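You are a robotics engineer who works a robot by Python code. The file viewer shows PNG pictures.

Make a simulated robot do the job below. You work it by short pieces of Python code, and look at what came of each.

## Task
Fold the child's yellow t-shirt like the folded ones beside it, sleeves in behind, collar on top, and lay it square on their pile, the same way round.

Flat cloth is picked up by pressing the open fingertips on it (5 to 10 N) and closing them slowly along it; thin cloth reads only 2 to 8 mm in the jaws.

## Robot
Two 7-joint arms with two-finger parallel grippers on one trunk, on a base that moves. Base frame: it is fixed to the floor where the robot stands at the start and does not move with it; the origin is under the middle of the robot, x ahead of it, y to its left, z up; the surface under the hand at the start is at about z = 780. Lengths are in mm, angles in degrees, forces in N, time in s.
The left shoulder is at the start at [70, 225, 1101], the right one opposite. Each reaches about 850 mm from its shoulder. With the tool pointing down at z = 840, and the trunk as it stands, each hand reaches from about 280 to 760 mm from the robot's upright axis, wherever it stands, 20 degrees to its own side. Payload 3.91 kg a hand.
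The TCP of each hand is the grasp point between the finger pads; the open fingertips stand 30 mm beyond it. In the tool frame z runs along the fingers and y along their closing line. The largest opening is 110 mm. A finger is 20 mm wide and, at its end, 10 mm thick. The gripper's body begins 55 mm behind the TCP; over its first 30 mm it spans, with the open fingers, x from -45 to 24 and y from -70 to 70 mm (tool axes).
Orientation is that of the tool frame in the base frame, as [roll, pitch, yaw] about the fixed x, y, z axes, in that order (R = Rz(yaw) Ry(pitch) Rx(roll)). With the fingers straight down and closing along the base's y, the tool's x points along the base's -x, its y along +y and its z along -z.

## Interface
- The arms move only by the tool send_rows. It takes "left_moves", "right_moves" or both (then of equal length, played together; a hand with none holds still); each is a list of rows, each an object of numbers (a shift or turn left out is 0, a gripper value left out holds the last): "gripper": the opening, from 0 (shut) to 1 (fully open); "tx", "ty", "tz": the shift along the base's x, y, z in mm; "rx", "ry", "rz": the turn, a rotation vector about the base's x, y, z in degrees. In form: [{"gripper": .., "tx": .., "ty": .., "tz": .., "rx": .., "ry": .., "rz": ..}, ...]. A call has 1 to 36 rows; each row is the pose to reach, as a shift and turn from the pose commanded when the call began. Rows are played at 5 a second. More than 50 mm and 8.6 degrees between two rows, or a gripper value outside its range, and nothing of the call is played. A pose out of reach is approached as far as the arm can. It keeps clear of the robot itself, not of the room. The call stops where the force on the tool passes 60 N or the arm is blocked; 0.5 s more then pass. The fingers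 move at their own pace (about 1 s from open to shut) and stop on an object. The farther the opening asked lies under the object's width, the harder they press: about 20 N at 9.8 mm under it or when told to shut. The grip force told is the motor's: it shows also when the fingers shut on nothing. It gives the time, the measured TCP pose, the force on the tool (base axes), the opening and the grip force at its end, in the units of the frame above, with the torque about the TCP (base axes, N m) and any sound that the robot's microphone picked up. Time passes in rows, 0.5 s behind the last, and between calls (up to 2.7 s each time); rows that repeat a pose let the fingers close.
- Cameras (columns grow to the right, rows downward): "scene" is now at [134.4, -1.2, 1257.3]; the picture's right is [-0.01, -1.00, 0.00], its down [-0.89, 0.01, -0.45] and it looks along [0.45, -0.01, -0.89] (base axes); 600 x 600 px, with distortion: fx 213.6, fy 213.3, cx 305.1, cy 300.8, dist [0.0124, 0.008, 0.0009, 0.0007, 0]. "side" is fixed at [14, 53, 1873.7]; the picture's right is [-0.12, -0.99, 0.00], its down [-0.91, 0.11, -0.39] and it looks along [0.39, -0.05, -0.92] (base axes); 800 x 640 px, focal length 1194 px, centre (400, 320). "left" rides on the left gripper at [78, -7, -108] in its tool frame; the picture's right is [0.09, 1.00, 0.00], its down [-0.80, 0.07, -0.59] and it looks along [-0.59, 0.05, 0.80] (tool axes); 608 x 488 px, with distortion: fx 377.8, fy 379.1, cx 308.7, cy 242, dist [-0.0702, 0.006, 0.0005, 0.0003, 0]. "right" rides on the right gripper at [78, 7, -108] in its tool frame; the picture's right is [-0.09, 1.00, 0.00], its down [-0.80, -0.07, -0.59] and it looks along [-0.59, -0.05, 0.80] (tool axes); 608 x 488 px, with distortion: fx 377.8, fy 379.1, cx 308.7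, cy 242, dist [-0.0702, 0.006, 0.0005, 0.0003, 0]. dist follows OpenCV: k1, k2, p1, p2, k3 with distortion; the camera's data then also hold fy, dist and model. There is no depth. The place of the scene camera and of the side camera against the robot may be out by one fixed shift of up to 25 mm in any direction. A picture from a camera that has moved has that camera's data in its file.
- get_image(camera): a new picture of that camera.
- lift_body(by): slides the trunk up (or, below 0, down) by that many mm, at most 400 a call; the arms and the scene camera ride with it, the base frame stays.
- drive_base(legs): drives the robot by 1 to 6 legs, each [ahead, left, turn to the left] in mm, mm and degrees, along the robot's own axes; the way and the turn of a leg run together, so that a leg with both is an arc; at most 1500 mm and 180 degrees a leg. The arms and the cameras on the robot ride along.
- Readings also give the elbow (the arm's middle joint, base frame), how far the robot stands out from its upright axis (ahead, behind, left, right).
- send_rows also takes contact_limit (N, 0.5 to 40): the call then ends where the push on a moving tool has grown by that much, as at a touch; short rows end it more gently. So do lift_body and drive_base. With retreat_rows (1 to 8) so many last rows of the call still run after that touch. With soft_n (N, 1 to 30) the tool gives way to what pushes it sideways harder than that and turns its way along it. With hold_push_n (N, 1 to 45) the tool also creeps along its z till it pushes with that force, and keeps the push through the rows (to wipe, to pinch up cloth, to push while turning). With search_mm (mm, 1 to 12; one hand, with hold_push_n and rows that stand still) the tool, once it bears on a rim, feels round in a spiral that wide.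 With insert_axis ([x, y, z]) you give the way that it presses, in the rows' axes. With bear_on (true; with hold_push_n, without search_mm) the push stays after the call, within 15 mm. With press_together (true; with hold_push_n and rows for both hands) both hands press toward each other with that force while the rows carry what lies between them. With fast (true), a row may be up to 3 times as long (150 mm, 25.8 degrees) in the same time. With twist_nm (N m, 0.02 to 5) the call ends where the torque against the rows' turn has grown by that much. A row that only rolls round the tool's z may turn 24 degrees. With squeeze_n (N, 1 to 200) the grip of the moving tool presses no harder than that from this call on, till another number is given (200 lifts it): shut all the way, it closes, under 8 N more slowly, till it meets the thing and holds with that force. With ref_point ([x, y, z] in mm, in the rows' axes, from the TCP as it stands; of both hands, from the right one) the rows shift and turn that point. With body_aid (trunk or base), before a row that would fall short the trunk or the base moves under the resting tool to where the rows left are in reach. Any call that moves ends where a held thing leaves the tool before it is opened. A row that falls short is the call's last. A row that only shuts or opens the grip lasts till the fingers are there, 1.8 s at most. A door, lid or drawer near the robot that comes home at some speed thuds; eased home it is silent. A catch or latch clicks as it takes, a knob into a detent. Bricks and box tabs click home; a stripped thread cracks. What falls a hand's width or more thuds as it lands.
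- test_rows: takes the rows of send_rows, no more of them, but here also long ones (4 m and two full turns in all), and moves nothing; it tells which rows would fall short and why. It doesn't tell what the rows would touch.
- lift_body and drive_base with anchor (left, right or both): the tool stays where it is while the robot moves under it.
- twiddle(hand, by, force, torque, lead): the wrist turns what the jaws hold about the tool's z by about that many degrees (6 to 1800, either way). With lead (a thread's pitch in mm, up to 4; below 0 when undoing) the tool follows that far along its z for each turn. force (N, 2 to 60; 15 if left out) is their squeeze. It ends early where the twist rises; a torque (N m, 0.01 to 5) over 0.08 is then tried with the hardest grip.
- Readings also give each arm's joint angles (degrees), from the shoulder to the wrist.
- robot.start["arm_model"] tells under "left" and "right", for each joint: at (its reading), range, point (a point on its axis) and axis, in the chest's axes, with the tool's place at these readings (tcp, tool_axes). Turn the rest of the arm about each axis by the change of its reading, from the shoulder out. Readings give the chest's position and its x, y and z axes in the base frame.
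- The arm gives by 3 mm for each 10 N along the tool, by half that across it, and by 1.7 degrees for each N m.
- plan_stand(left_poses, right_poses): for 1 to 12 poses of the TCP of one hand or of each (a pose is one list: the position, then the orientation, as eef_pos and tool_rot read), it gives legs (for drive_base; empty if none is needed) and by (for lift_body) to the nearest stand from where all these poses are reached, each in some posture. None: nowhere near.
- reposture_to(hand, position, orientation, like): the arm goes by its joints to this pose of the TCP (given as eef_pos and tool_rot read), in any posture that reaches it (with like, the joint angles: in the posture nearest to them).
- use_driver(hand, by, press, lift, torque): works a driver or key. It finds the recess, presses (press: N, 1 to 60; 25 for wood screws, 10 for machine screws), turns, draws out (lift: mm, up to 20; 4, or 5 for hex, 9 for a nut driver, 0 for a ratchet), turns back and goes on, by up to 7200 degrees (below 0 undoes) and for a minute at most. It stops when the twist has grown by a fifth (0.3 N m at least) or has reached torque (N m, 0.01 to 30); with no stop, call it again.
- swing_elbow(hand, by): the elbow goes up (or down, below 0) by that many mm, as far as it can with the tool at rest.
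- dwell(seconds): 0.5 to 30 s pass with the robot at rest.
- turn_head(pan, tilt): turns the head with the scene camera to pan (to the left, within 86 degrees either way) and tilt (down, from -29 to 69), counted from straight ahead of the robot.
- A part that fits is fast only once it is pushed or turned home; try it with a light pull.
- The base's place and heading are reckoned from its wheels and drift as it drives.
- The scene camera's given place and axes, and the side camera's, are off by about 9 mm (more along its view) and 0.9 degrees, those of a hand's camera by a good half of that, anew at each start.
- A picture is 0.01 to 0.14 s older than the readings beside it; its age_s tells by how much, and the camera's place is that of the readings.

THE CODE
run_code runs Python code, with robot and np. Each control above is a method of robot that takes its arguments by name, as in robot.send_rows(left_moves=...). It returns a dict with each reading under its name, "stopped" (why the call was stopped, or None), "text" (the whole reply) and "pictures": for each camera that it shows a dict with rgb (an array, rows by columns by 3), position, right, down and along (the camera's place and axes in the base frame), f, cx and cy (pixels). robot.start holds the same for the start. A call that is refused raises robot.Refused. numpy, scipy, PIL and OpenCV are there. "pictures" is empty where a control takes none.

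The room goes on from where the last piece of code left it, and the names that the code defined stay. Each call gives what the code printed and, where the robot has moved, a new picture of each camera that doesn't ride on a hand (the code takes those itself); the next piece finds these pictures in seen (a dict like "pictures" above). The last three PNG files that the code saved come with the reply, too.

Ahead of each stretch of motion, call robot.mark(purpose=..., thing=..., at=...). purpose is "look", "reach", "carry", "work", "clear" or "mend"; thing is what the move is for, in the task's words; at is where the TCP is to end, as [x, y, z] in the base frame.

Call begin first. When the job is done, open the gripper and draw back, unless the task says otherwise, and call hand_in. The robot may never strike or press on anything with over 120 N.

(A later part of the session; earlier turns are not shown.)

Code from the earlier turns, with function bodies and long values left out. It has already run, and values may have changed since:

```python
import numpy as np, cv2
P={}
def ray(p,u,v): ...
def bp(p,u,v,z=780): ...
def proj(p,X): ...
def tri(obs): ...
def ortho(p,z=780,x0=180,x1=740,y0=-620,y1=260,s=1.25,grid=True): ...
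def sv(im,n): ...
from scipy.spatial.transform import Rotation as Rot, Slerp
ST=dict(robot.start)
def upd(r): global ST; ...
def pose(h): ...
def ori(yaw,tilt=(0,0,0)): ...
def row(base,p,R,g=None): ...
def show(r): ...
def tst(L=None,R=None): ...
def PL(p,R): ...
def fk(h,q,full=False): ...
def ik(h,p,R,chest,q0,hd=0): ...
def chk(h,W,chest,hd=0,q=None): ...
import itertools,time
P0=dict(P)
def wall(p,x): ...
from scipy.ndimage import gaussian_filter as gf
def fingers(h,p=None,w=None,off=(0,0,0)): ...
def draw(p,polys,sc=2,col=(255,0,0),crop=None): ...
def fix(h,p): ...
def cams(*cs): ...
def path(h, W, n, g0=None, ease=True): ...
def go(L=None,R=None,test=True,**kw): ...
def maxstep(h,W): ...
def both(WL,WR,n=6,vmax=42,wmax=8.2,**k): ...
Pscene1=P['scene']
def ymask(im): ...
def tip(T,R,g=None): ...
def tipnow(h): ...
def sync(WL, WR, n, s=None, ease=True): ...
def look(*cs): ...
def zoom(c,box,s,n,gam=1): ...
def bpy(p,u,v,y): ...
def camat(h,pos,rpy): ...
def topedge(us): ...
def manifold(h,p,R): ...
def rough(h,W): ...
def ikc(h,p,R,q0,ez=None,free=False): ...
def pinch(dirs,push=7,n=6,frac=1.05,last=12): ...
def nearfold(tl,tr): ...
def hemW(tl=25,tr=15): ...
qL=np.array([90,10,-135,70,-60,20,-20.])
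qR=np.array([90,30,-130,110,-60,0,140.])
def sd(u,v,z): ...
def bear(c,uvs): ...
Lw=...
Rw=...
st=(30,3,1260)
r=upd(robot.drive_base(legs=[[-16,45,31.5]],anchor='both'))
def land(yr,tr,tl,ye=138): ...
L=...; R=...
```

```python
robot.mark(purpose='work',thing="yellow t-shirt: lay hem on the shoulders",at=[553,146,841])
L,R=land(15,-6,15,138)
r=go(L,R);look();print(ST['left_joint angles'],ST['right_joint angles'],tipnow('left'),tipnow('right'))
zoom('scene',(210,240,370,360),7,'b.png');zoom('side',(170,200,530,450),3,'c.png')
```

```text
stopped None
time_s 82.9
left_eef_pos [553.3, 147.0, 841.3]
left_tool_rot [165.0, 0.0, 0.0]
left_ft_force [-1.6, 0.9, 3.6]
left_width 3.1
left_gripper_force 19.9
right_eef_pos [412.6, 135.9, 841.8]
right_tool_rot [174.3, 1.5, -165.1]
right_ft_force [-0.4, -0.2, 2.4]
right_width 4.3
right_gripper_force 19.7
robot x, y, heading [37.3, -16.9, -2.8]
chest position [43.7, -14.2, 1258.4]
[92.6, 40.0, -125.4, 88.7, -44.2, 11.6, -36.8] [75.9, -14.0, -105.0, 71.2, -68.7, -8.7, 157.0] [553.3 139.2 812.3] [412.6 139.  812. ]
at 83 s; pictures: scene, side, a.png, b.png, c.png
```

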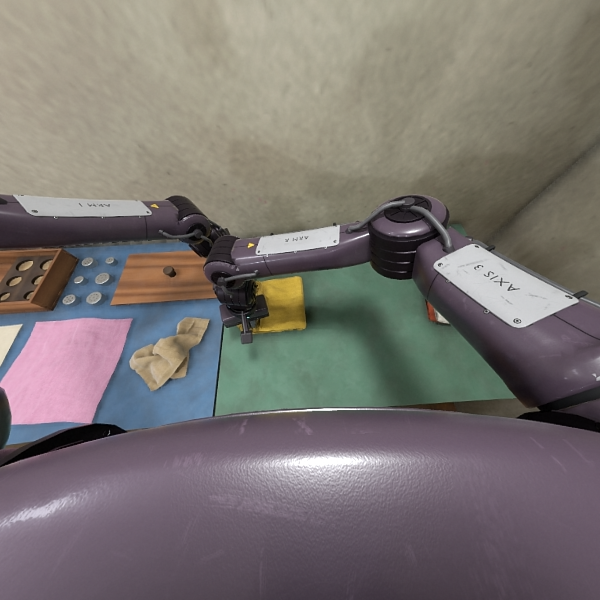

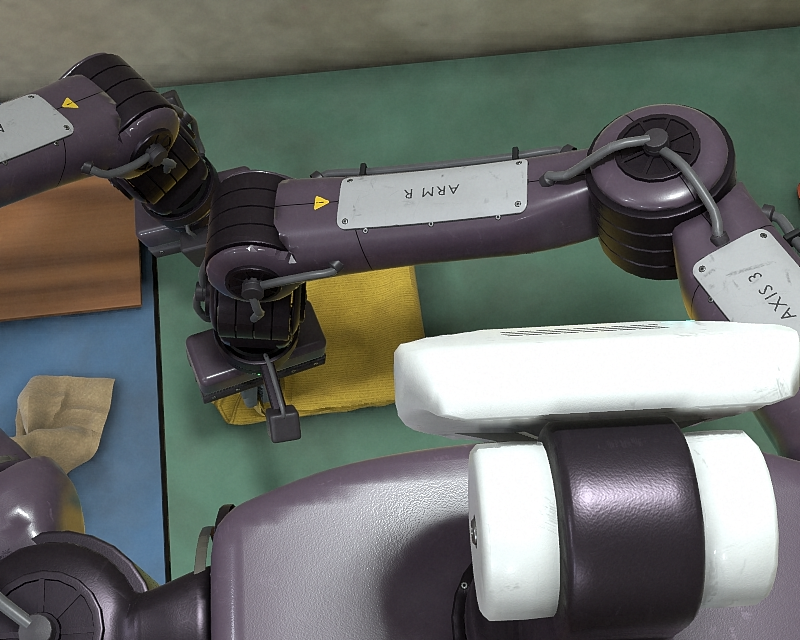

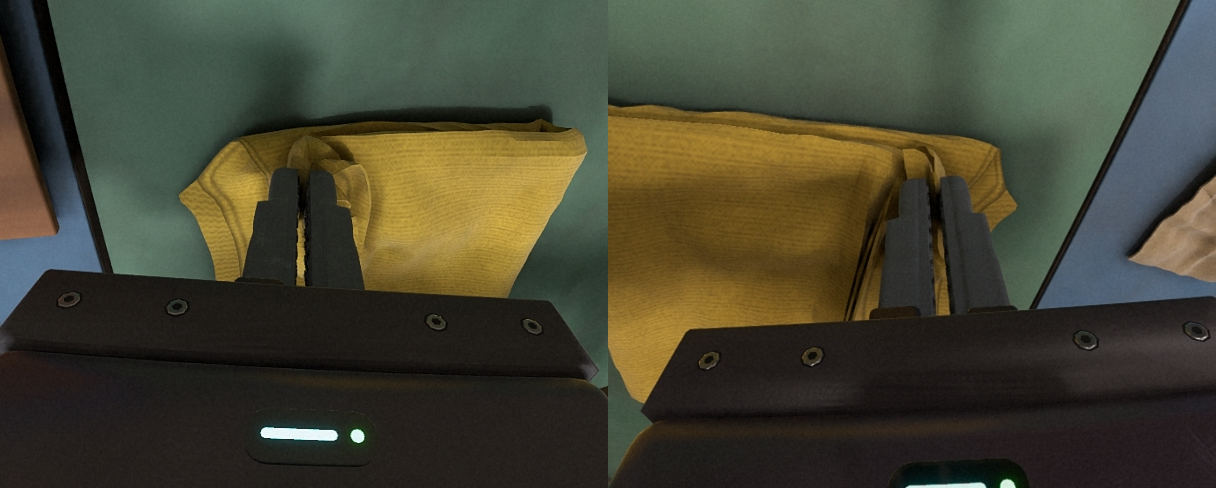

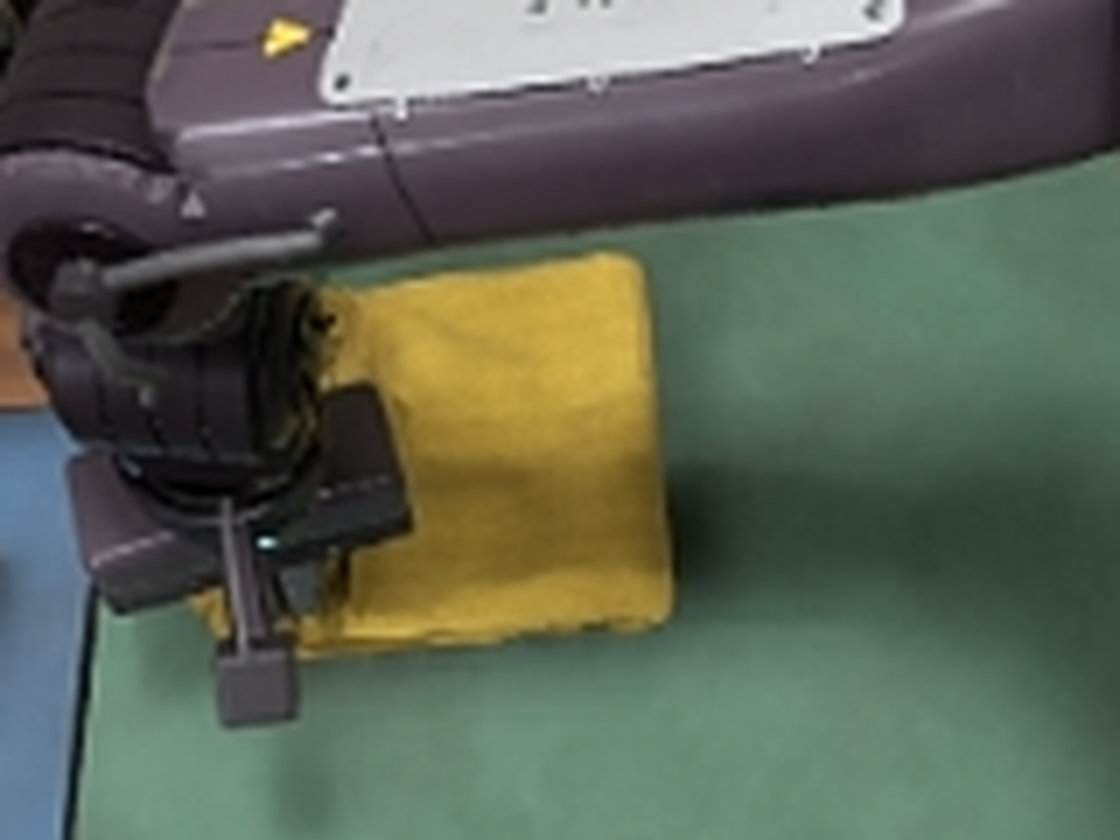

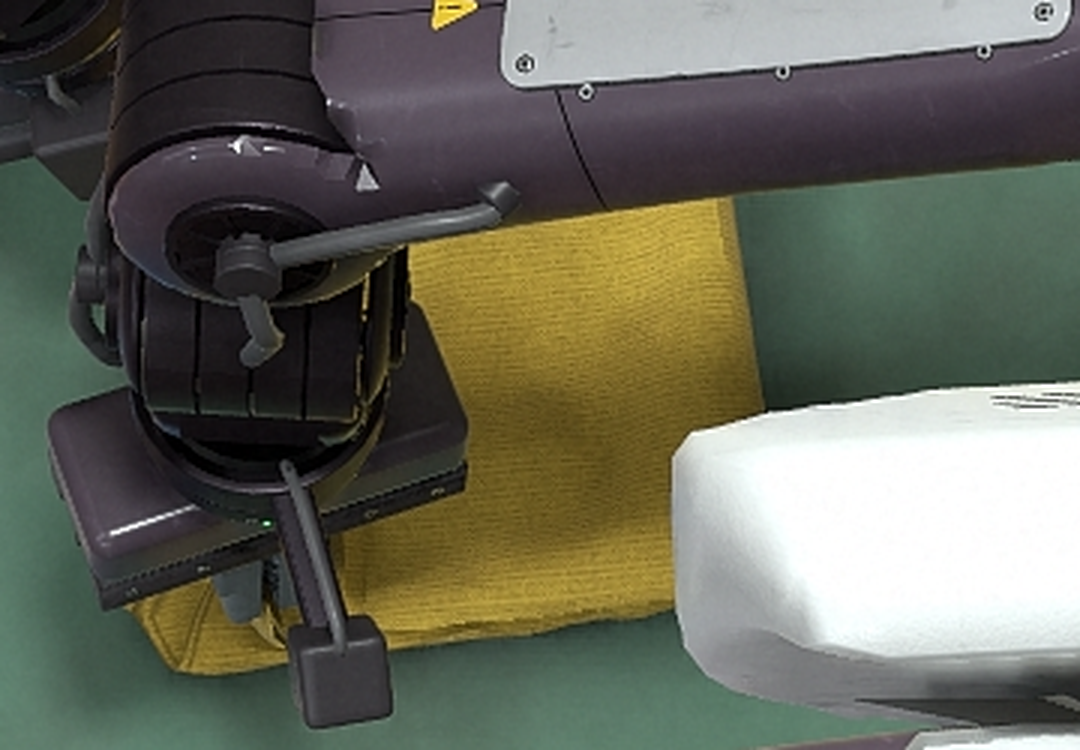

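```python
print('fold',sd(414,268,797),sd(424,335,797),'near shoulder',sd(229,424,786))
L=P['left'];R=P['right']
print('L: collar tip',bp(L,180,197,784),'shoulder',bp(L,237,141,795),'fold corner',bp(L,585,145,803),bp(L,511,295,800),'hem',bp(L,370,200,815))
print('R: collar tip',bp(R,409,207,784),'shoulder',bp(R,390,148,788),'hem',bp(R,240,310,808),bp(R,270,215,808))
zoom('left',(220,100,420,300),5,'b.png',0.8);zoom('right',(200,110,420,330),4.5,'c.png',0.7)
```

```text
fold [533.7 -21.4 797. ] [460.6 -22.  797. ] near shoulder [396.2 174.  786. ]
L: collar tip [537.9 188.9 784. ] shoulder [569.4 162.6 795. ] fold corner [569.4 -26.  803. ] [449.7 -35.9 800. ] hem [548.8 106.1 815. ]
R: collar tip [428.5 191.2 784. ] shoulder [396.8 169.6 788. ] hem [485.7 108.9 808. ] [425.9 117.9 808. ]
at 83 s; pictures: b.png, c.png
```

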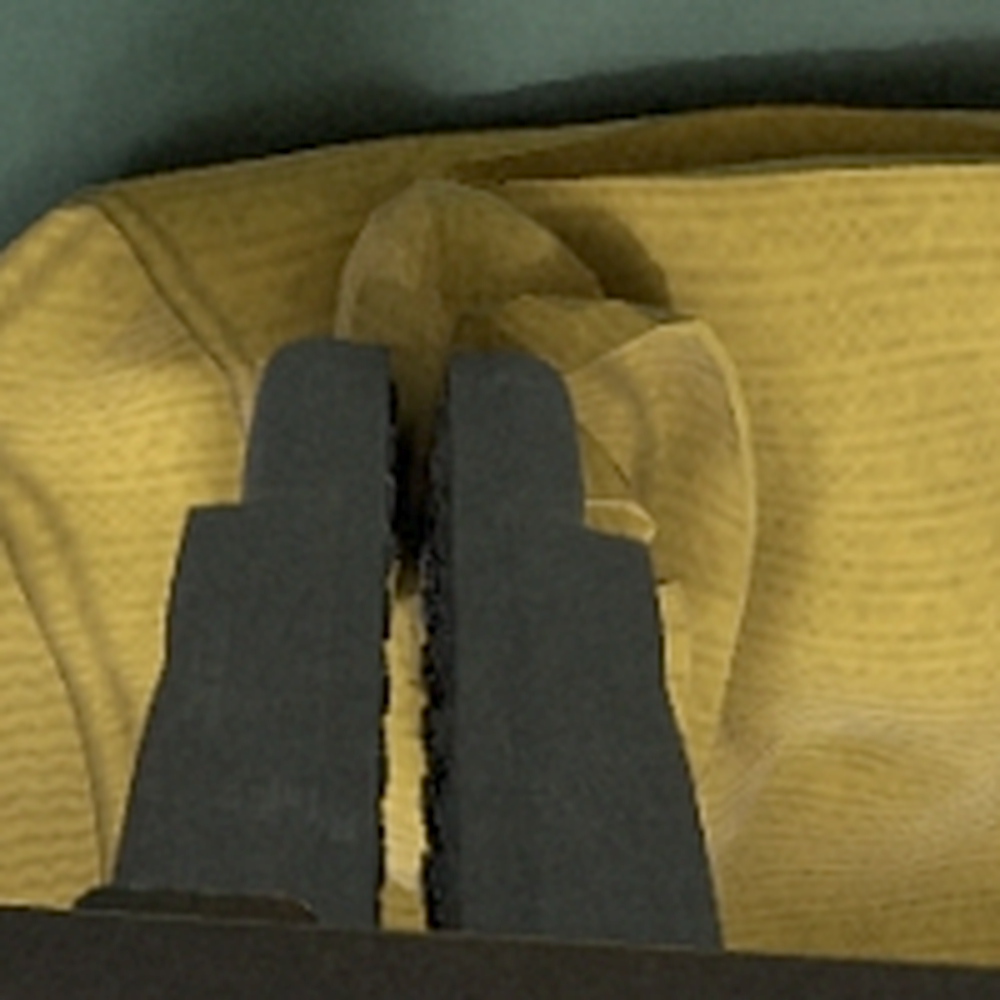

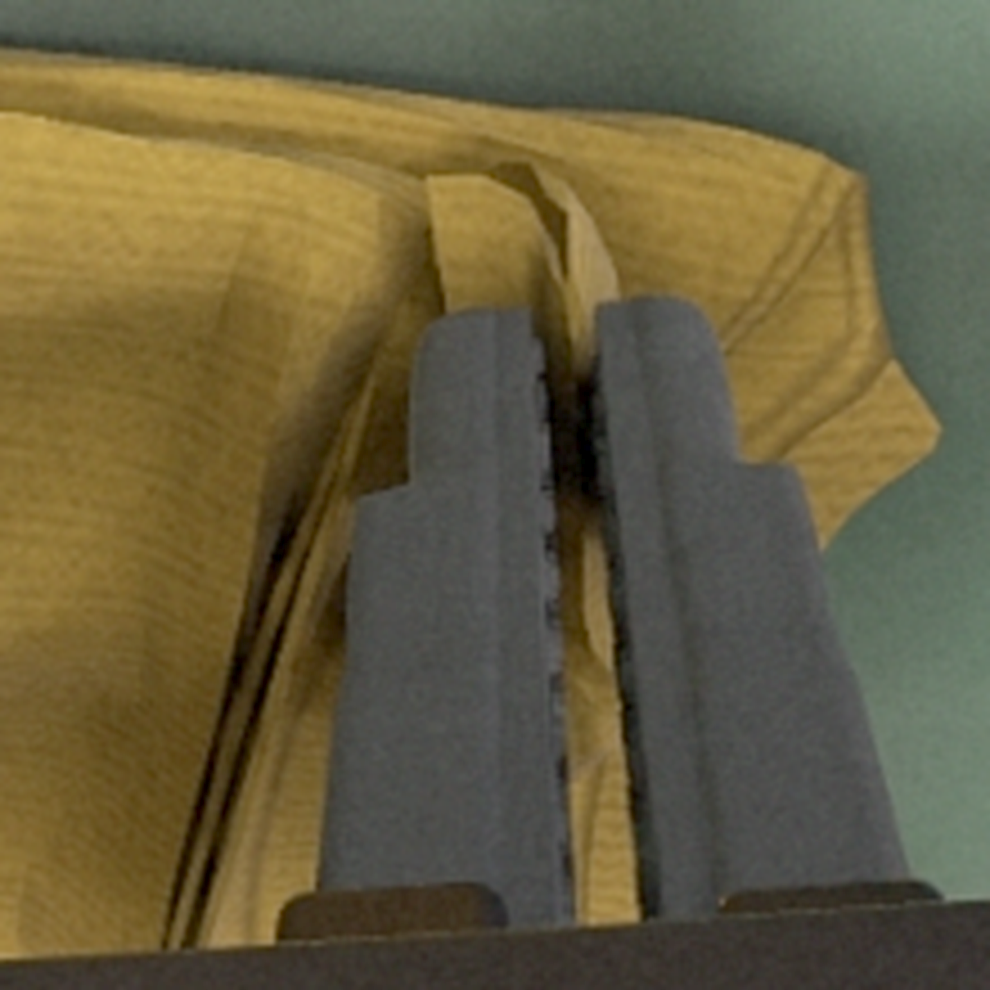

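```python
robot.mark(purpose='clear',thing="yellow t-shirt: let go of hem",at=[535,88,872])
WL=[tip((553,146,812),ori(-180,(-13,0,0)),20),tip((551,150,832),ori(-180,(-8,4,0)),20),tip((543,122,850),ori(-180,(0,6,0)),20),tip((536,85,843),ori(-180,(6,8,0)),20)]
WR=[tip((413,146,810),ori(15,(8,0,0)),20),tip((415,150,830),ori(15,(12,0,0)),20),tip((424,122,848),ori(15,(11,-3,0)),20),tip((432,85,843),ori(15,(10,-4,0)),20)]
L,R=sync(WL,WR,11,s=[1.4,0.9,0.9,1],ease=False)
L=[(w[0],w[1],20) for w in L];R=[(w[0],w[1],20) for w in R]
La,Ra=P['left'],P['right']
r=go(L,R);look();print(ST['left_joint angles'],ST['right_joint angles'],tipnow('left'),tipnow('right'))
zoom('left',(80,40,480,290),3,'b.png',0.8);zoom('right',(150,40,550,320),3,'c.png',0.7)
```

```text
stopped None
time_s 85.7
left_eef_pos [539.4, 81.2, 871.7]
left_tool_rot [-174.2, 7.9, 0.4]
left_ft_force [0.4, 2.5, 1.6]
left_width 20.3
left_gripper_force 0.0
right_eef_pos [430.3, 79.4, 872.4]
right_tool_rot [171.2, 6.3, -165.5]
right_ft_force [1.2, 2.3, 0.6]
right_width 20.3
right_gripper_force 0.1
robot x, y, heading [37.3, -16.9, -2.8]
chest position [43.8, -15.2, 1259.3]
[95.5, 15.0, -124.3, 78.7, -67.2, 16.1, -24.0] [75.9, 2.0, -98.6, 88.2, -69.5, -16.4, 155.5] [535.3  84.2 842.1] [432.3  84.7 842.9]
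at 86 s; pictures: scene, side, a.png, b.png, c.png
```

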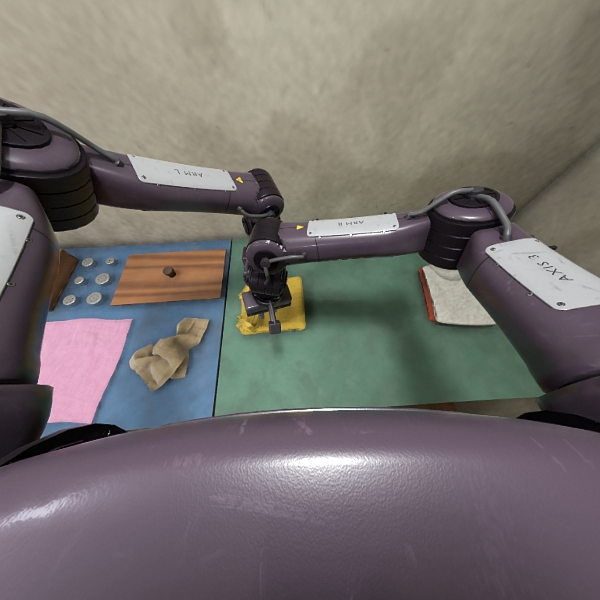

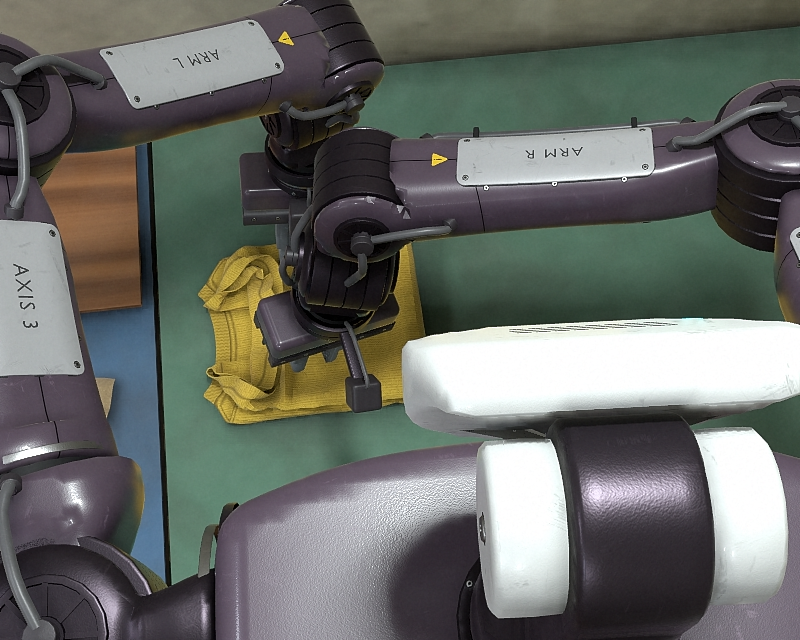

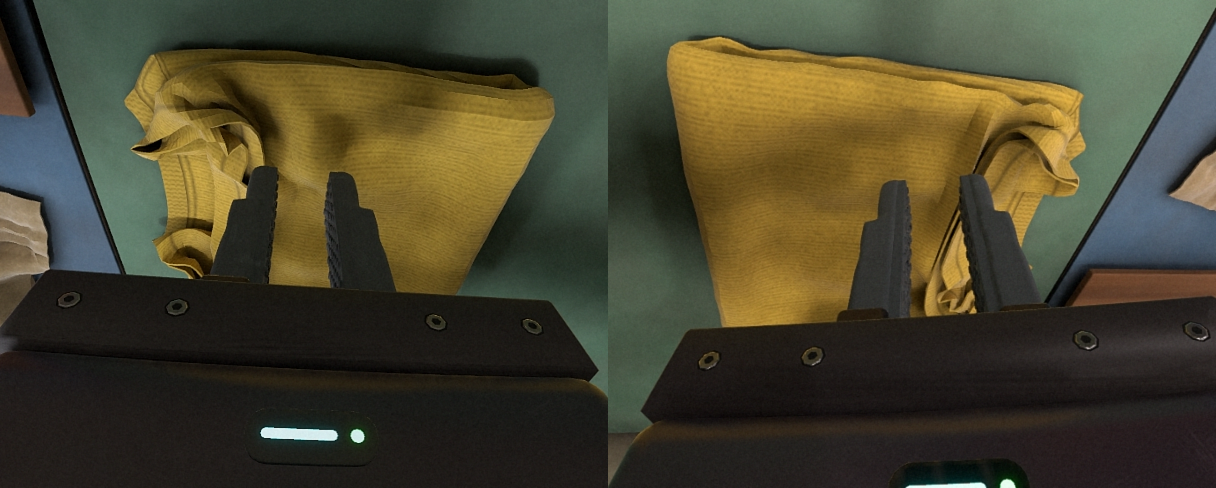

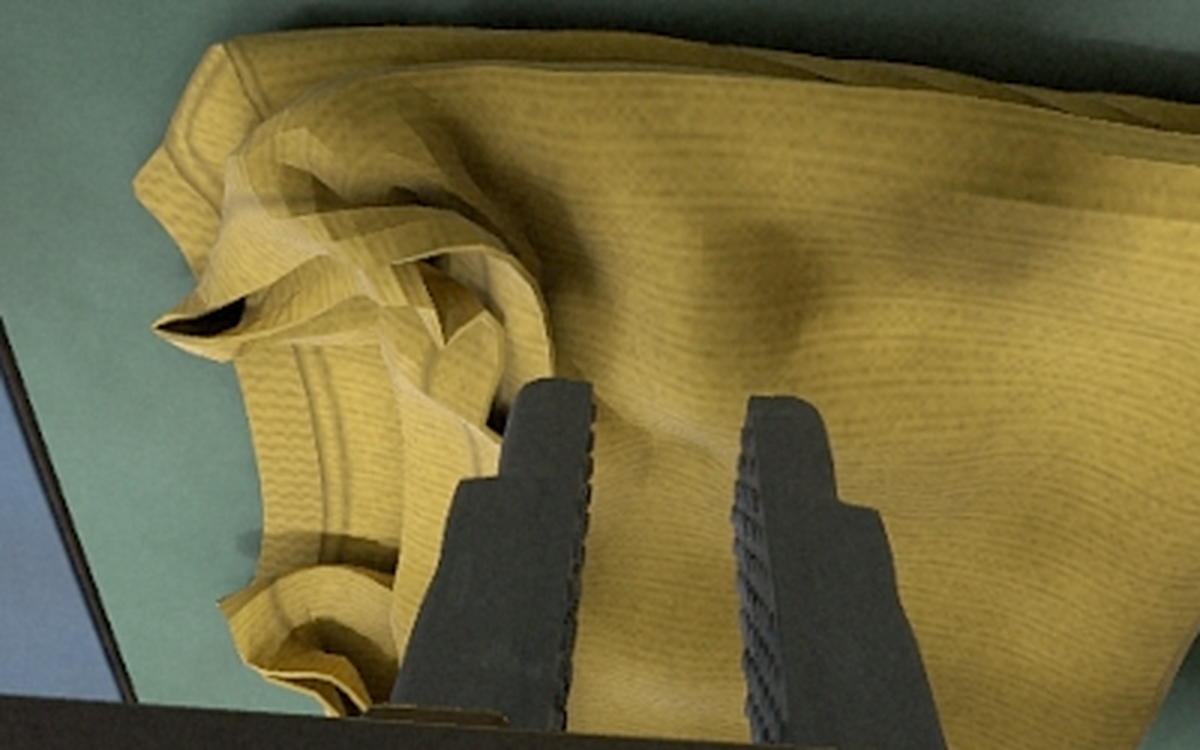

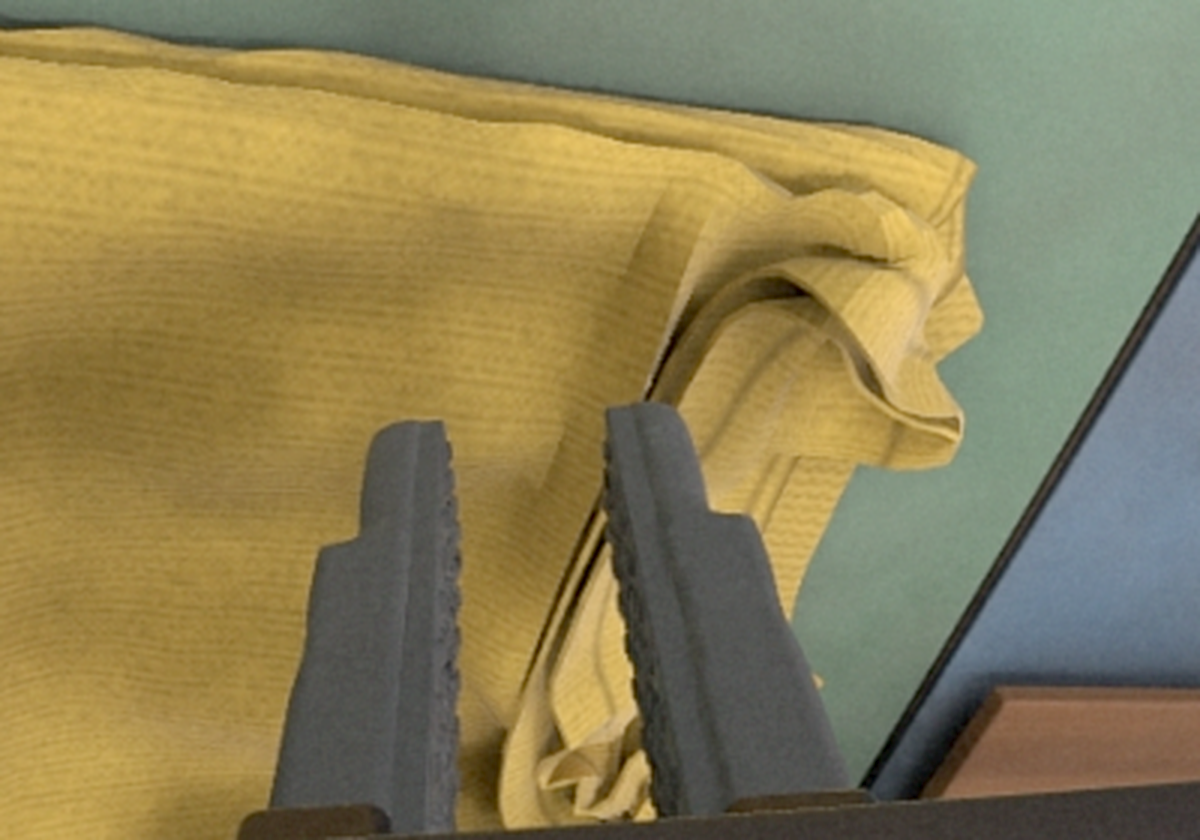

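```python
robot.mark(purpose='work',thing="yellow t-shirt: smooth the hem flat",at=[537,182,870])
WL=[tip((534,74,820),ori(-180,(6,8,0))),tip((533,84,811),ori(-180,(6,8,0))),tip((533,120,810),ori(-180,(8,8,0))),tip((533,155,808),ori(-180,(10,8,0))),tip((533,184,808),ori(-180,(12,8,0))),tip((533,190,842),ori(-180,(12,8,0)))]
WR=[tip((434,74,820),ori(15,(9,-5,0))),tip((435,84,811),ori(15,(9,-5,0))),tip((435,120,810),ori(15,(11,-5,0))),tip((435,155,809),ori(15,(15,-5,0))),tip((435,184,809),ori(15,(20,-5,0))),tip((435,190,842),ori(15,(21,-5,0)))]
L,R=sync(WL,WR,16,s=[0.8,0.6,1,1,0.9,0.9],ease=False)
r=go(L,R);look();print(ST['left_joint angles'],ST['right_joint angles'],tipnow('left'),tipnow('right'))
zoom('left',(200,40,600,290),3,'b.png',0.8);zoom('right',(0,40,400,320),3,'c.png',0.7)
```

```text
stopped None
time_s 89.4
left_eef_pos [537.3, 184.4, 872.3]
left_tool_rot [-167.8, 7.8, 0.8]
left_ft_force [-0.8, 1.8, -0.2]
left_width 20.3
left_gripper_force 0.0
right_eef_pos [432.2, 179.5, 870.5]
right_tool_rot [161.1, 10.2, -166.7]
right_ft_force [0.0, -0.5, 1.4]
right_width 20.3
right_gripper_force 0.1
robot x, y, heading [37.2, -16.9, -2.9]
chest position [43.5, -14.7, 1260.0]
[97.1, 25.4, -127.5, 83.2, -71.0, 10.8, -31.2] [72.5, -7.9, -98.5, 76.8, -57.8, -16.8, 150.5] [533.2 190.7 843.2] [434.9 190.1 842.6]
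at 89 s; pictures: scene, side, a.png, b.png, c.png
```

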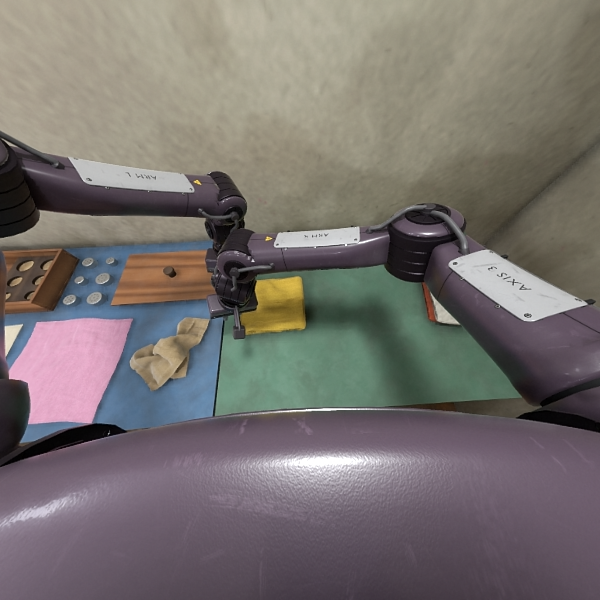

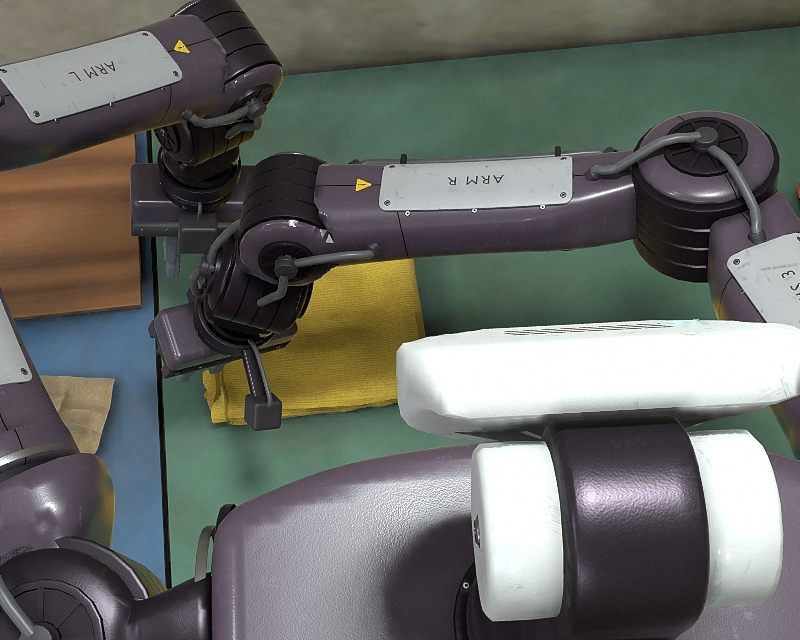

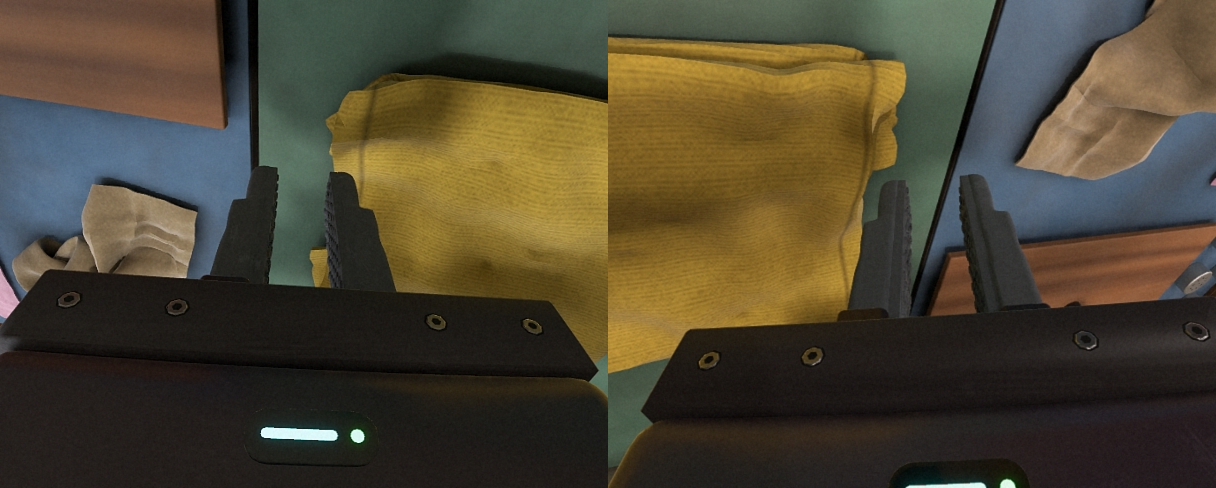

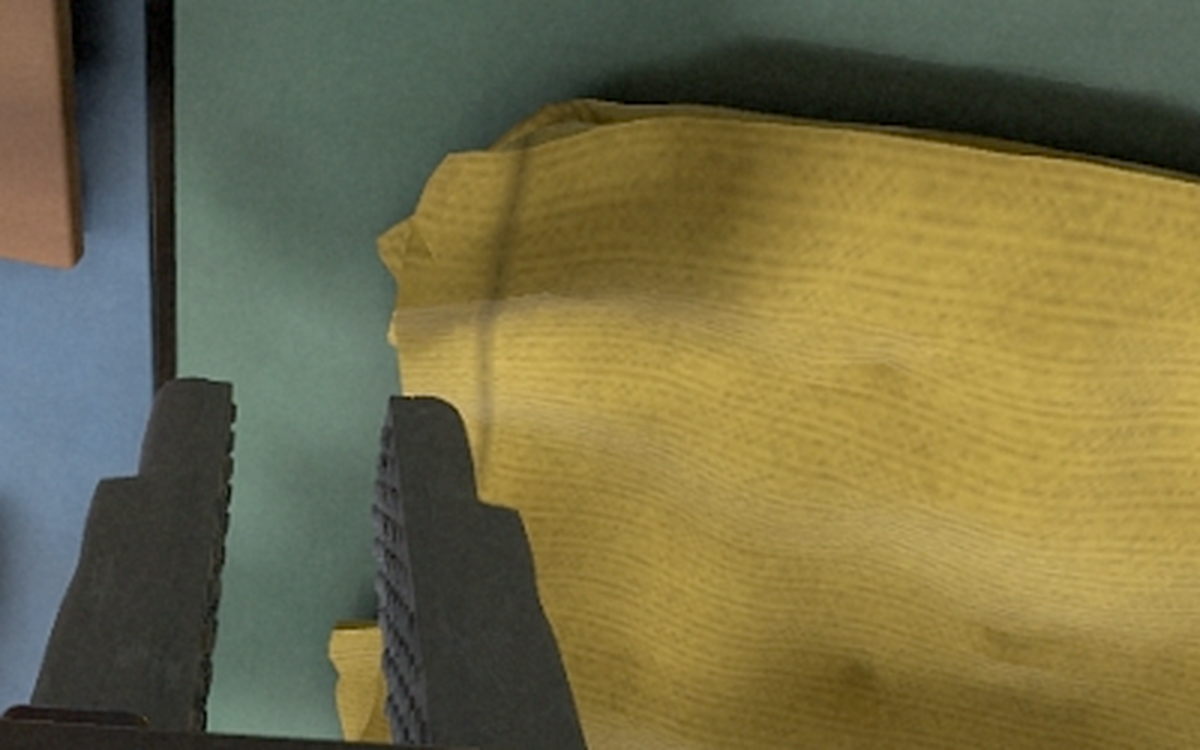

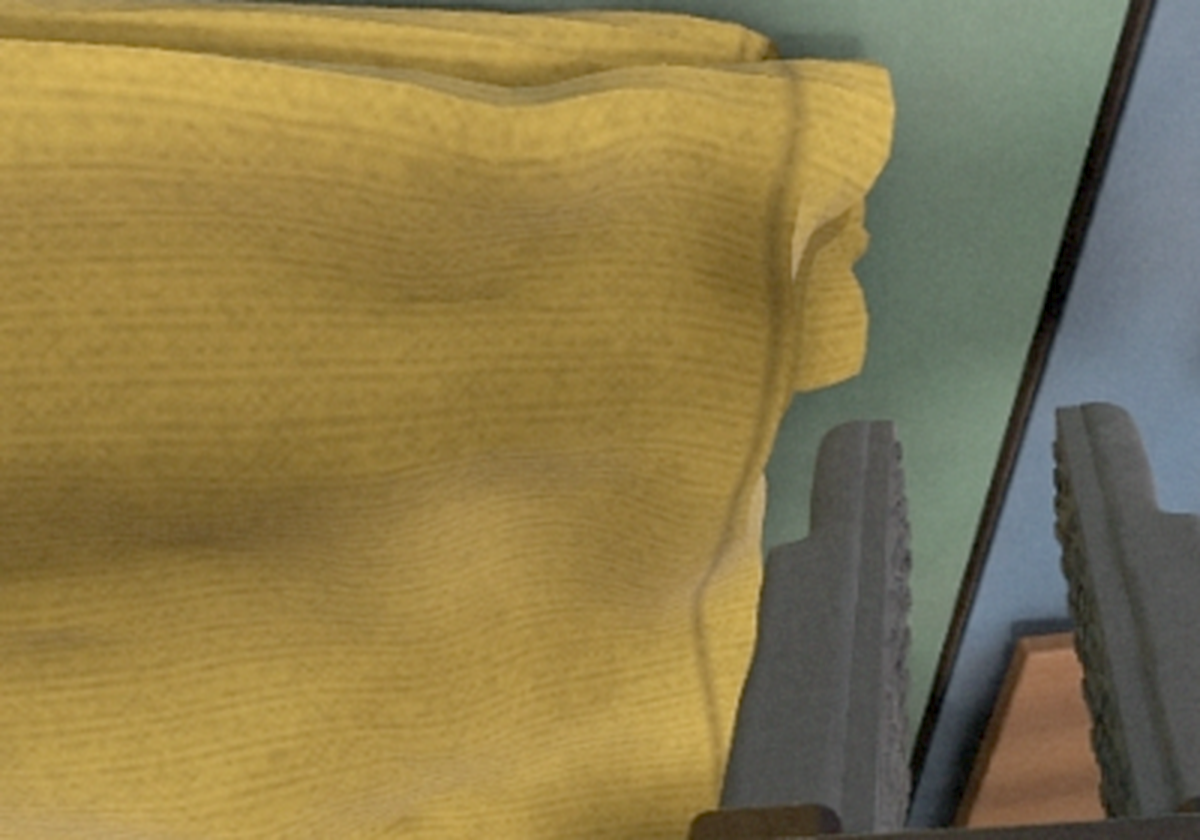

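```python
def wally(p,y):
    xs=np.arange(740,150,-4.);zs=np.arange(1150,650,-4.)
    Z,X=np.meshgrid(zs,xs,indexing='ij');uv=proj(p,np.stack([X.ravel(),np.full(Z.size,y),Z.ravel()],1)).reshape(Z.shape+(2,)).astype(np.float32)
    im=cv2.remap(p['rgb'],uv[...,0],uv[...,1],cv2.INTER_LINEAR).astype(np.float32)
    ok=(im[...,0]>im[...,2]+5)&(im[...,0]>im[...,1])&(im[...,0]<im[...,1]+20)&(im[...,1]>45)
    return im.mean(2),ok
for y in range(-800,-1040,-20):
    a,ma=wally(P0['scene'],y);b,mb=wally(Pscene1,y);m=gf((~(ma&mb)).astype(float),4)<0.03
    a=gf(a,1)-gf(a,5);b=gf(b,1)-gf(b,5)
    print(y,m.mean().round(2),np.corrcoef(a[m],b[m])[0,1].round(2) if m.sum()>50 else None,end=' | ')
print();print(bp(P0['scene'],477,393,0),bp(Pscene1,442,382,0))
PC=np.array([476,-507.]);PH=-6
def onpile(s,t,z,tilt):
    u=np.array([np.cos(np.radians(PH)),np.sin(np.radians(PH))]);v=np.array([-u[1],u[0]])
    p=PC+s*u+t*v;rv=np.r_[v*(-tilt),0]
    return tip((p[0],p[1],z),ori(PH+(-90 if t>0 else 90),rv))
pickL=[tip((553,-15,795),ori(-180,(45,0,0))),tip((553,-60,1030),ori(-180))];pickR=[tip((415,-15,795),ori(0,(45,0,0))),tip((415,-60,1030),ori(0))]
layL=[onpile(100,69,1045,0),onpile(20,69,960,20),onpile(-92,69,840,42),onpile(-140,69,860,42)];layR=[onpile(100,-69,1045,0),onpile(20,-69,960,20),onpile(-92,-69,840,42),onpile(-140,-69,860,42)]
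print(layL[2][1].apply([0,0,1]))
def elb(h,q,ch_,hd_): return Rot.from_euler('z',hd_,degrees=True).apply(fk(h,q,True)[2][3])+ch_
for st_,hd_ in [((40,-70,1260),-10),((40,-120,1260),-10),((30,-170,1260),-10),((0,-170,1260),-15),((0,-220,1260),-15),((0,-220,1260),-25)]:
    a=chk('left',pickL,st_,hd_,qL);b=chk('right',pickR,st_,hd_,qR);print('pick',st_,hd_,[round(e) for q,e in a+b],a[0][0],b[0][0])
for x,y,hd_ in itertools.product([0,-70],[-220,-300,-380],[-10,-25]):
    st_=(x,y,1260);a=chk('left',layL,st_,hd_,np.array([120,20,-135,80,-60,20,60.]));b=chk('right',layR,st_,hd_,np.array([120,20,-135,80,-60,20,60.]))
    print('lay',st_,hd_,[round(e) for q,e in a+b],'elbow y',min(round(elb('right',q,st_,hd_)[1]) for q,e in b),a[2][0],b[2][0])
```

```text
-800 0.04 0.33 | -820 0.04 0.38 | -840 0.04 0.41 | -860 0.04 0.44 | -880 0.06 0.48 | -900 0.05 0.55 | -920 0.04 0.59 | -940 0.03 0.57 | -960 0.02 0.74 | -980 0.01 0.63 | -1000 0.0 0.71 | -1020 0.0 None | 
[ 202.4 -919.3    0. ] [ 138.4 -909.9    0. ]
[ 0.7 -0.1 -0.7]
pick (40, -70, 1260) -10 [35, 0, 0, 25] [  82.1  -15.5 -144.    49.4  -81.    15.7  -15.6] [  67.9   22.8 -112.1   92.2  -22.9    5.6  142.3]
pick (40, -120, 1260) -10 [23, 0, 0, 28] [  83.2   -9.9 -144.    54.7  -81.    13.   -15.6] [  66.3   15.  -110.6   87.8  -23.6    2.9  144.9]
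pick (30, -170, 1260) -10 [14, 0, 0, 20] [  83.2   -4.2 -144.    56.5  -81.     9.6  -18.2] [  65.     6.1 -109.2   80.   -24.9    2.7  146.9]
pick (0, -170, 1260) -15 [13, 0, 0, 21] [  82.3    1.  -144.    53.   -81.     9.7  -21.2] [  65.3   -3.  -109.    68.   -27.9   10.1  144.4]
pick (0, -220, 1260) -15 [3, 0, 0, 52] [  82.8    6.9 -144.    56.5  -81.     6.3  -22.4] [  63.7  -12.  -109.4   59.6  -28.1   10.3  145.9]
pick (0, -220, 1260) -25 [0, 0, 14, 90] [  85.7   21.8 -144.    69.4  -79.9    3.3  -15.4] [ 51.1 -20.  -93.1  49.7 -43.    2.7 122.6]
lay (0, -220, 1260) -10 [41, 0, 6, 30, 0, 0, 0, 0] elbow y -752 [  73.6  -20.  -113.1   77.2  -81.   -51.6  108.2] [  89.9   76.8 -144.   125.3    7.3  -41.2    2.6]
lay (0, -220, 1260) -25 [0, 0, 0, 19, 11, 0, 0, 0] elbow y -750 [  90.6  -20.  -129.6   89.7  -79.2  -30.6  136.7] [  95.7   47.7 -144.   116.9   -1.7  -39.1   21. ]
lay (0, -300, 1260) -10 [0, 0, 0, 18, 0, 0, 0, 0] elbow y -824 [  89.3  -20.  -127.9   96.4  -77.6  -39.8  129.2] [  87.4   59.3 -144.   128.1    8.8  -56.3   14. ]
lay (0, -300, 1260) -25 [0, 0, 0, 11, 2, 0, 0, 0] elbow y -800 [  95.8  -16.4 -136.   106.8  -77.8  -32.8  149.4] [  96.5   29.9 -144.   119.5   -9.6  -50.4   41.3]
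lay (0, -380, 1260) -10 [0, 0, 0, 8, 0, 0, 0, 0] elbow y -814 [  96.8  -17.  -136.7  111.6  -72.8  -41.5  139.7] [  97.1   18.5 -144.   125.6  -41.3  -62.8   90.1]
lay (0, -380, 1260) -25 [0, 0, 0, 12, 4, 0, 0, 0] elbow y -737 [  95.   -10.6 -141.4  119.4  -81.   -40.9  159.5] [ 102.3   -0.9 -144.   117.5  -33.1  -52.    86.6]
lay (-70, -220, 1260) -10 [65, 0, 0, 1, 18, 0, 0, 0] elbow y -751 [  82.1  -20.  -120.4   72.2  -68.9  -40.2  101.1] [  96.4   62.2 -144.   115.6   -3.6  -38.8   21.7]
lay (-70, -220, 1260) -25 [25, 0, 0, 0, 53, 0, 0, 0] elbow y -725 [  97.7  -18.  -138.3   87.7  -64.9  -24.6  129.3] [  98.6   33.3 -144.   105.3   -7.8  -33.1   36.2]
lay (-70, -300, 1260) -10 [32, 0, 0, 0, 10, 0, 0, 0] elbow y -799 [  98.4  -20.  -136.5   92.5  -60.3  -31.3  120.5] [  96.8   44.9 -144.   118.1  -11.4  -49.6   41.5]
lay (-70, -300, 1260) -25 [0, 0, 0, 0, 45, 0, 0, 0] elbow y -748 [  99.    -7.8 -139.5  103.3  -66.5  -34.2  134.2] [ 100.1   17.8 -144.   107.6  -15.9  -40.6   54.8]
lay (-70, -380, 1260) -10 [8, 0, 0, 0, 8, 0, 0, 0] elbow y -757 [  98.2   -6.1 -137.3  106.   -60.1  -42.2  118.5] [ 100.1   18.1 -143.7  116.1  -33.2  -52.1   80.6]
lay (-70, -380, 1260) -25 [0, 0, 0, 0, 45, 0, 0, 0] elbow y -719 [  96.2    7.4 -139.6  115.1  -70.1  -47.5  133.1] [ 103.2   -3.4 -144.   105.9  -28.4  -41.4   81.5]
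at 89 s; pictures: none, as the robot has not moved
```

```python
pickL=[tip((553,-25,800),ori(-180,(45,0,0))),tip((553,-5,790),ori(-180,(45,0,0))),tip((553,-50,900),ori(-180,(25,0,0))),tip((553,-120,1030),ori(-170))]
pickR=[tip((415,-25,800),ori(0,(45,0,0))),tip((415,-5,790),ori(0,(45,0,0))),tip((415,-50,900),ori(0,(25,0,0))),tip((415,-144,1030),ori(10))]
best=[]
for x,y,hd_ in itertools.product([10,35],[-160,-190,-215],[-15,-19,-23]):
    st_=(x+6,y,1260);a=chk('left',pickL,st_,hd_,qL);b=chk('right',pickR,st_,hd_,qR)
    print(x,y,hd_,[round(e) for q,e in a+b],a[0][0],b[1][0])
```

```text
10 -160 -15 [15, 10, 0, 0, 0, 0, 0, 0] [  84.3   -0.5 -144.    57.5  -81.    11.2  -16.9] [  64.4   -1.7 -109.5   71.1  -27.     7.8  144.4]
10 -160 -19 [11, 6, 0, 0, 0, 0, 0, 0] [  85.2    4.5 -144.    61.8  -81.    10.9  -14.2] [  64.    -6.8 -110.1   66.9  -28.4   10.1  143. ]
10 -160 -23 [7, 3, 0, 0, 0, 0, 0, 0] [  85.9    9.7 -144.    65.8  -81.    10.3  -11.7] [  63.6  -12.  -111.    62.5  -29.7   12.6  141.7]
10 -190 -15 [10, 5, 0, 0, 0, 0, 0, 0] [  84.7    3.2 -144.    60.1  -81.     9.   -17.4] [  63.4   -6.9 -109.4   66.5  -27.3    7.6  145.4]
10 -190 -19 [6, 1, 0, 0, 0, 0, 0, 0] [  85.5    8.4 -144.    64.5  -81.     8.4  -14.7] [  63.   -12.1 -110.3   62.1  -28.6   10.   143.9]
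10 -190 -23 [3, 0, 0, 0, 0, 0, 0, 9] [  86.3   13.8 -144.    68.6  -81.     7.5  -12.2] [  62.4  -17.4 -111.5   57.4  -29.7   12.7  142.6]
10 -215 -15 [5, 0, 0, 0, 0, 0, 0, 0] [  84.9    6.3 -144.    62.1  -81.     7.   -18. ] [  62.6  -11.4 -109.6   62.   -27.5    7.8  146. ]
10 -215 -19 [2, 0, 0, 0, 0, 0, 0, 9] [  85.8   11.7 -144.    66.5  -81.     6.2  -15.3] [  62.   -16.7 -110.7   57.3  -28.6   10.4  144.6]
10 -215 -23 [0, 0, 0, 0, 0, 2, 8, 24] [  86.6   17.4 -144.    70.8  -80.9    5.   -12.8] [ 50.2 -20.  -92.9  49.2 -43.6   1.8 123. ]
35 -160 -15 [12, 8, 0, 0, 0, 0, 0, 0] [  85.8   -0.2 -144.    64.2  -81.    11.3  -11.7] [  63.8    0.6 -110.    76.8  -26.1    3.9  145.1]
35 -160 -19 [8, 4, 0, 0, 0, 0, 0, 0] [  86.5    4.8 -144.    68.1  -81.    10.8   -9.1] [  63.4   -4.2 -110.4   73.1  -27.6    6.1  143.7]
35 -160 -23 [5, 1, 0, 0, 0, 0, 0, 0] [  87.1   10.  -144.    72.   -81.    10.    -6.6] [  63.    -9.  -111.    69.2  -29.     8.3  142.3]
35 -190 -15 [7, 3, 0, 0, 0, 0, 0, 0] [  86.2    3.8 -144.    67.   -81.     8.7  -12.1] [  62.8   -4.5 -109.8   72.4  -26.4    3.5  146.1]
35 -190 -19 [4, 0, 0, 0, 0, 0, 0, 0] [  86.9    8.9 -144.    71.   -81.     7.9   -9.5] [  62.3   -9.3 -110.4   68.5  -27.8    5.8  144.6]
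35 -190 -23 [2, 0, 0, 0, 0, 0, 0, 3] [  87.4   14.4 -144.    75.   -81.     6.9   -7.1] [  61.8  -14.2 -111.3   64.5  -29.1    8.1  143.2]
35 -215 -15 [4, 0, 0, 0, 0, 0, 0, 0] [  86.4    7.1 -144.    69.1  -81.     6.4  -12.7] [  61.9   -9.  -109.8   68.2  -26.7    3.5  146.8]
35 -215 -19 [1, 0, 0, 0, 0, 0, 0, 3] [  87.1   12.5 -144.    73.3  -81.     5.4  -10.1] [  61.3  -13.8 -110.6   64.1  -28.     5.9  145.3]
35 -215 -23 [0, 0, 0, 0, 0, 0, 1, 18] [  87.8   18.3 -144.    77.4  -80.8    4.    -7.7] [  60.7  -18.7 -111.7   59.9  -29.2    8.4  143.9]
at 89 s; pictures: none, as the robot has not moved
```

```python
robot.mark(purpose='reach',thing="folded yellow t-shirt: its cross fold",at=[553,-45,822])
r=upd(robot.drive_base(legs=[[34,-185,-16]]));show(r)
look();zoom('scene',(160,200,420,380),4.5,'b.png');zoom('side',(170,200,530,450),3,'c.png')
print(ST['left_joint angles'],ST['right_joint angles'],tipnow('left'),tipnow('right'))
```

```text
stopped stopped in leg 1: the robot was blocked (the scanner: something stands in the base's way); the commanded pose is now the measured one
time_s 94.5
left_eef_pos [565.3, 27.5, 871.4]
left_tool_rot [-167.8, 7.9, -6.7]
left_ft_force [-0.2, 2.0, 0.9]
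left_width 20.3
left_gripper_force 0.0
right_eef_pos [460.4, 36.4, 870.0]
right_tool_rot [161.1, 10.2, -174.2]
right_ft_force [-0.4, 1.7, 2.0]
right_width 20.3
right_gripper_force 0.1
robot x, y, heading [43.4, -107.1, -10.0]
chest position [49.8, -105.6, 1260.0]
[97.0, 25.3, -127.6, 83.0, -70.9, 10.8, -31.3] [72.4, -8.0, -98.5, 76.7, -57.8, -16.8, 150.5] [562.   34.3 842.4] [464.4  46.6 842.1]
at 94 s; pictures: scene, side, a.png, b.png, c.png
```

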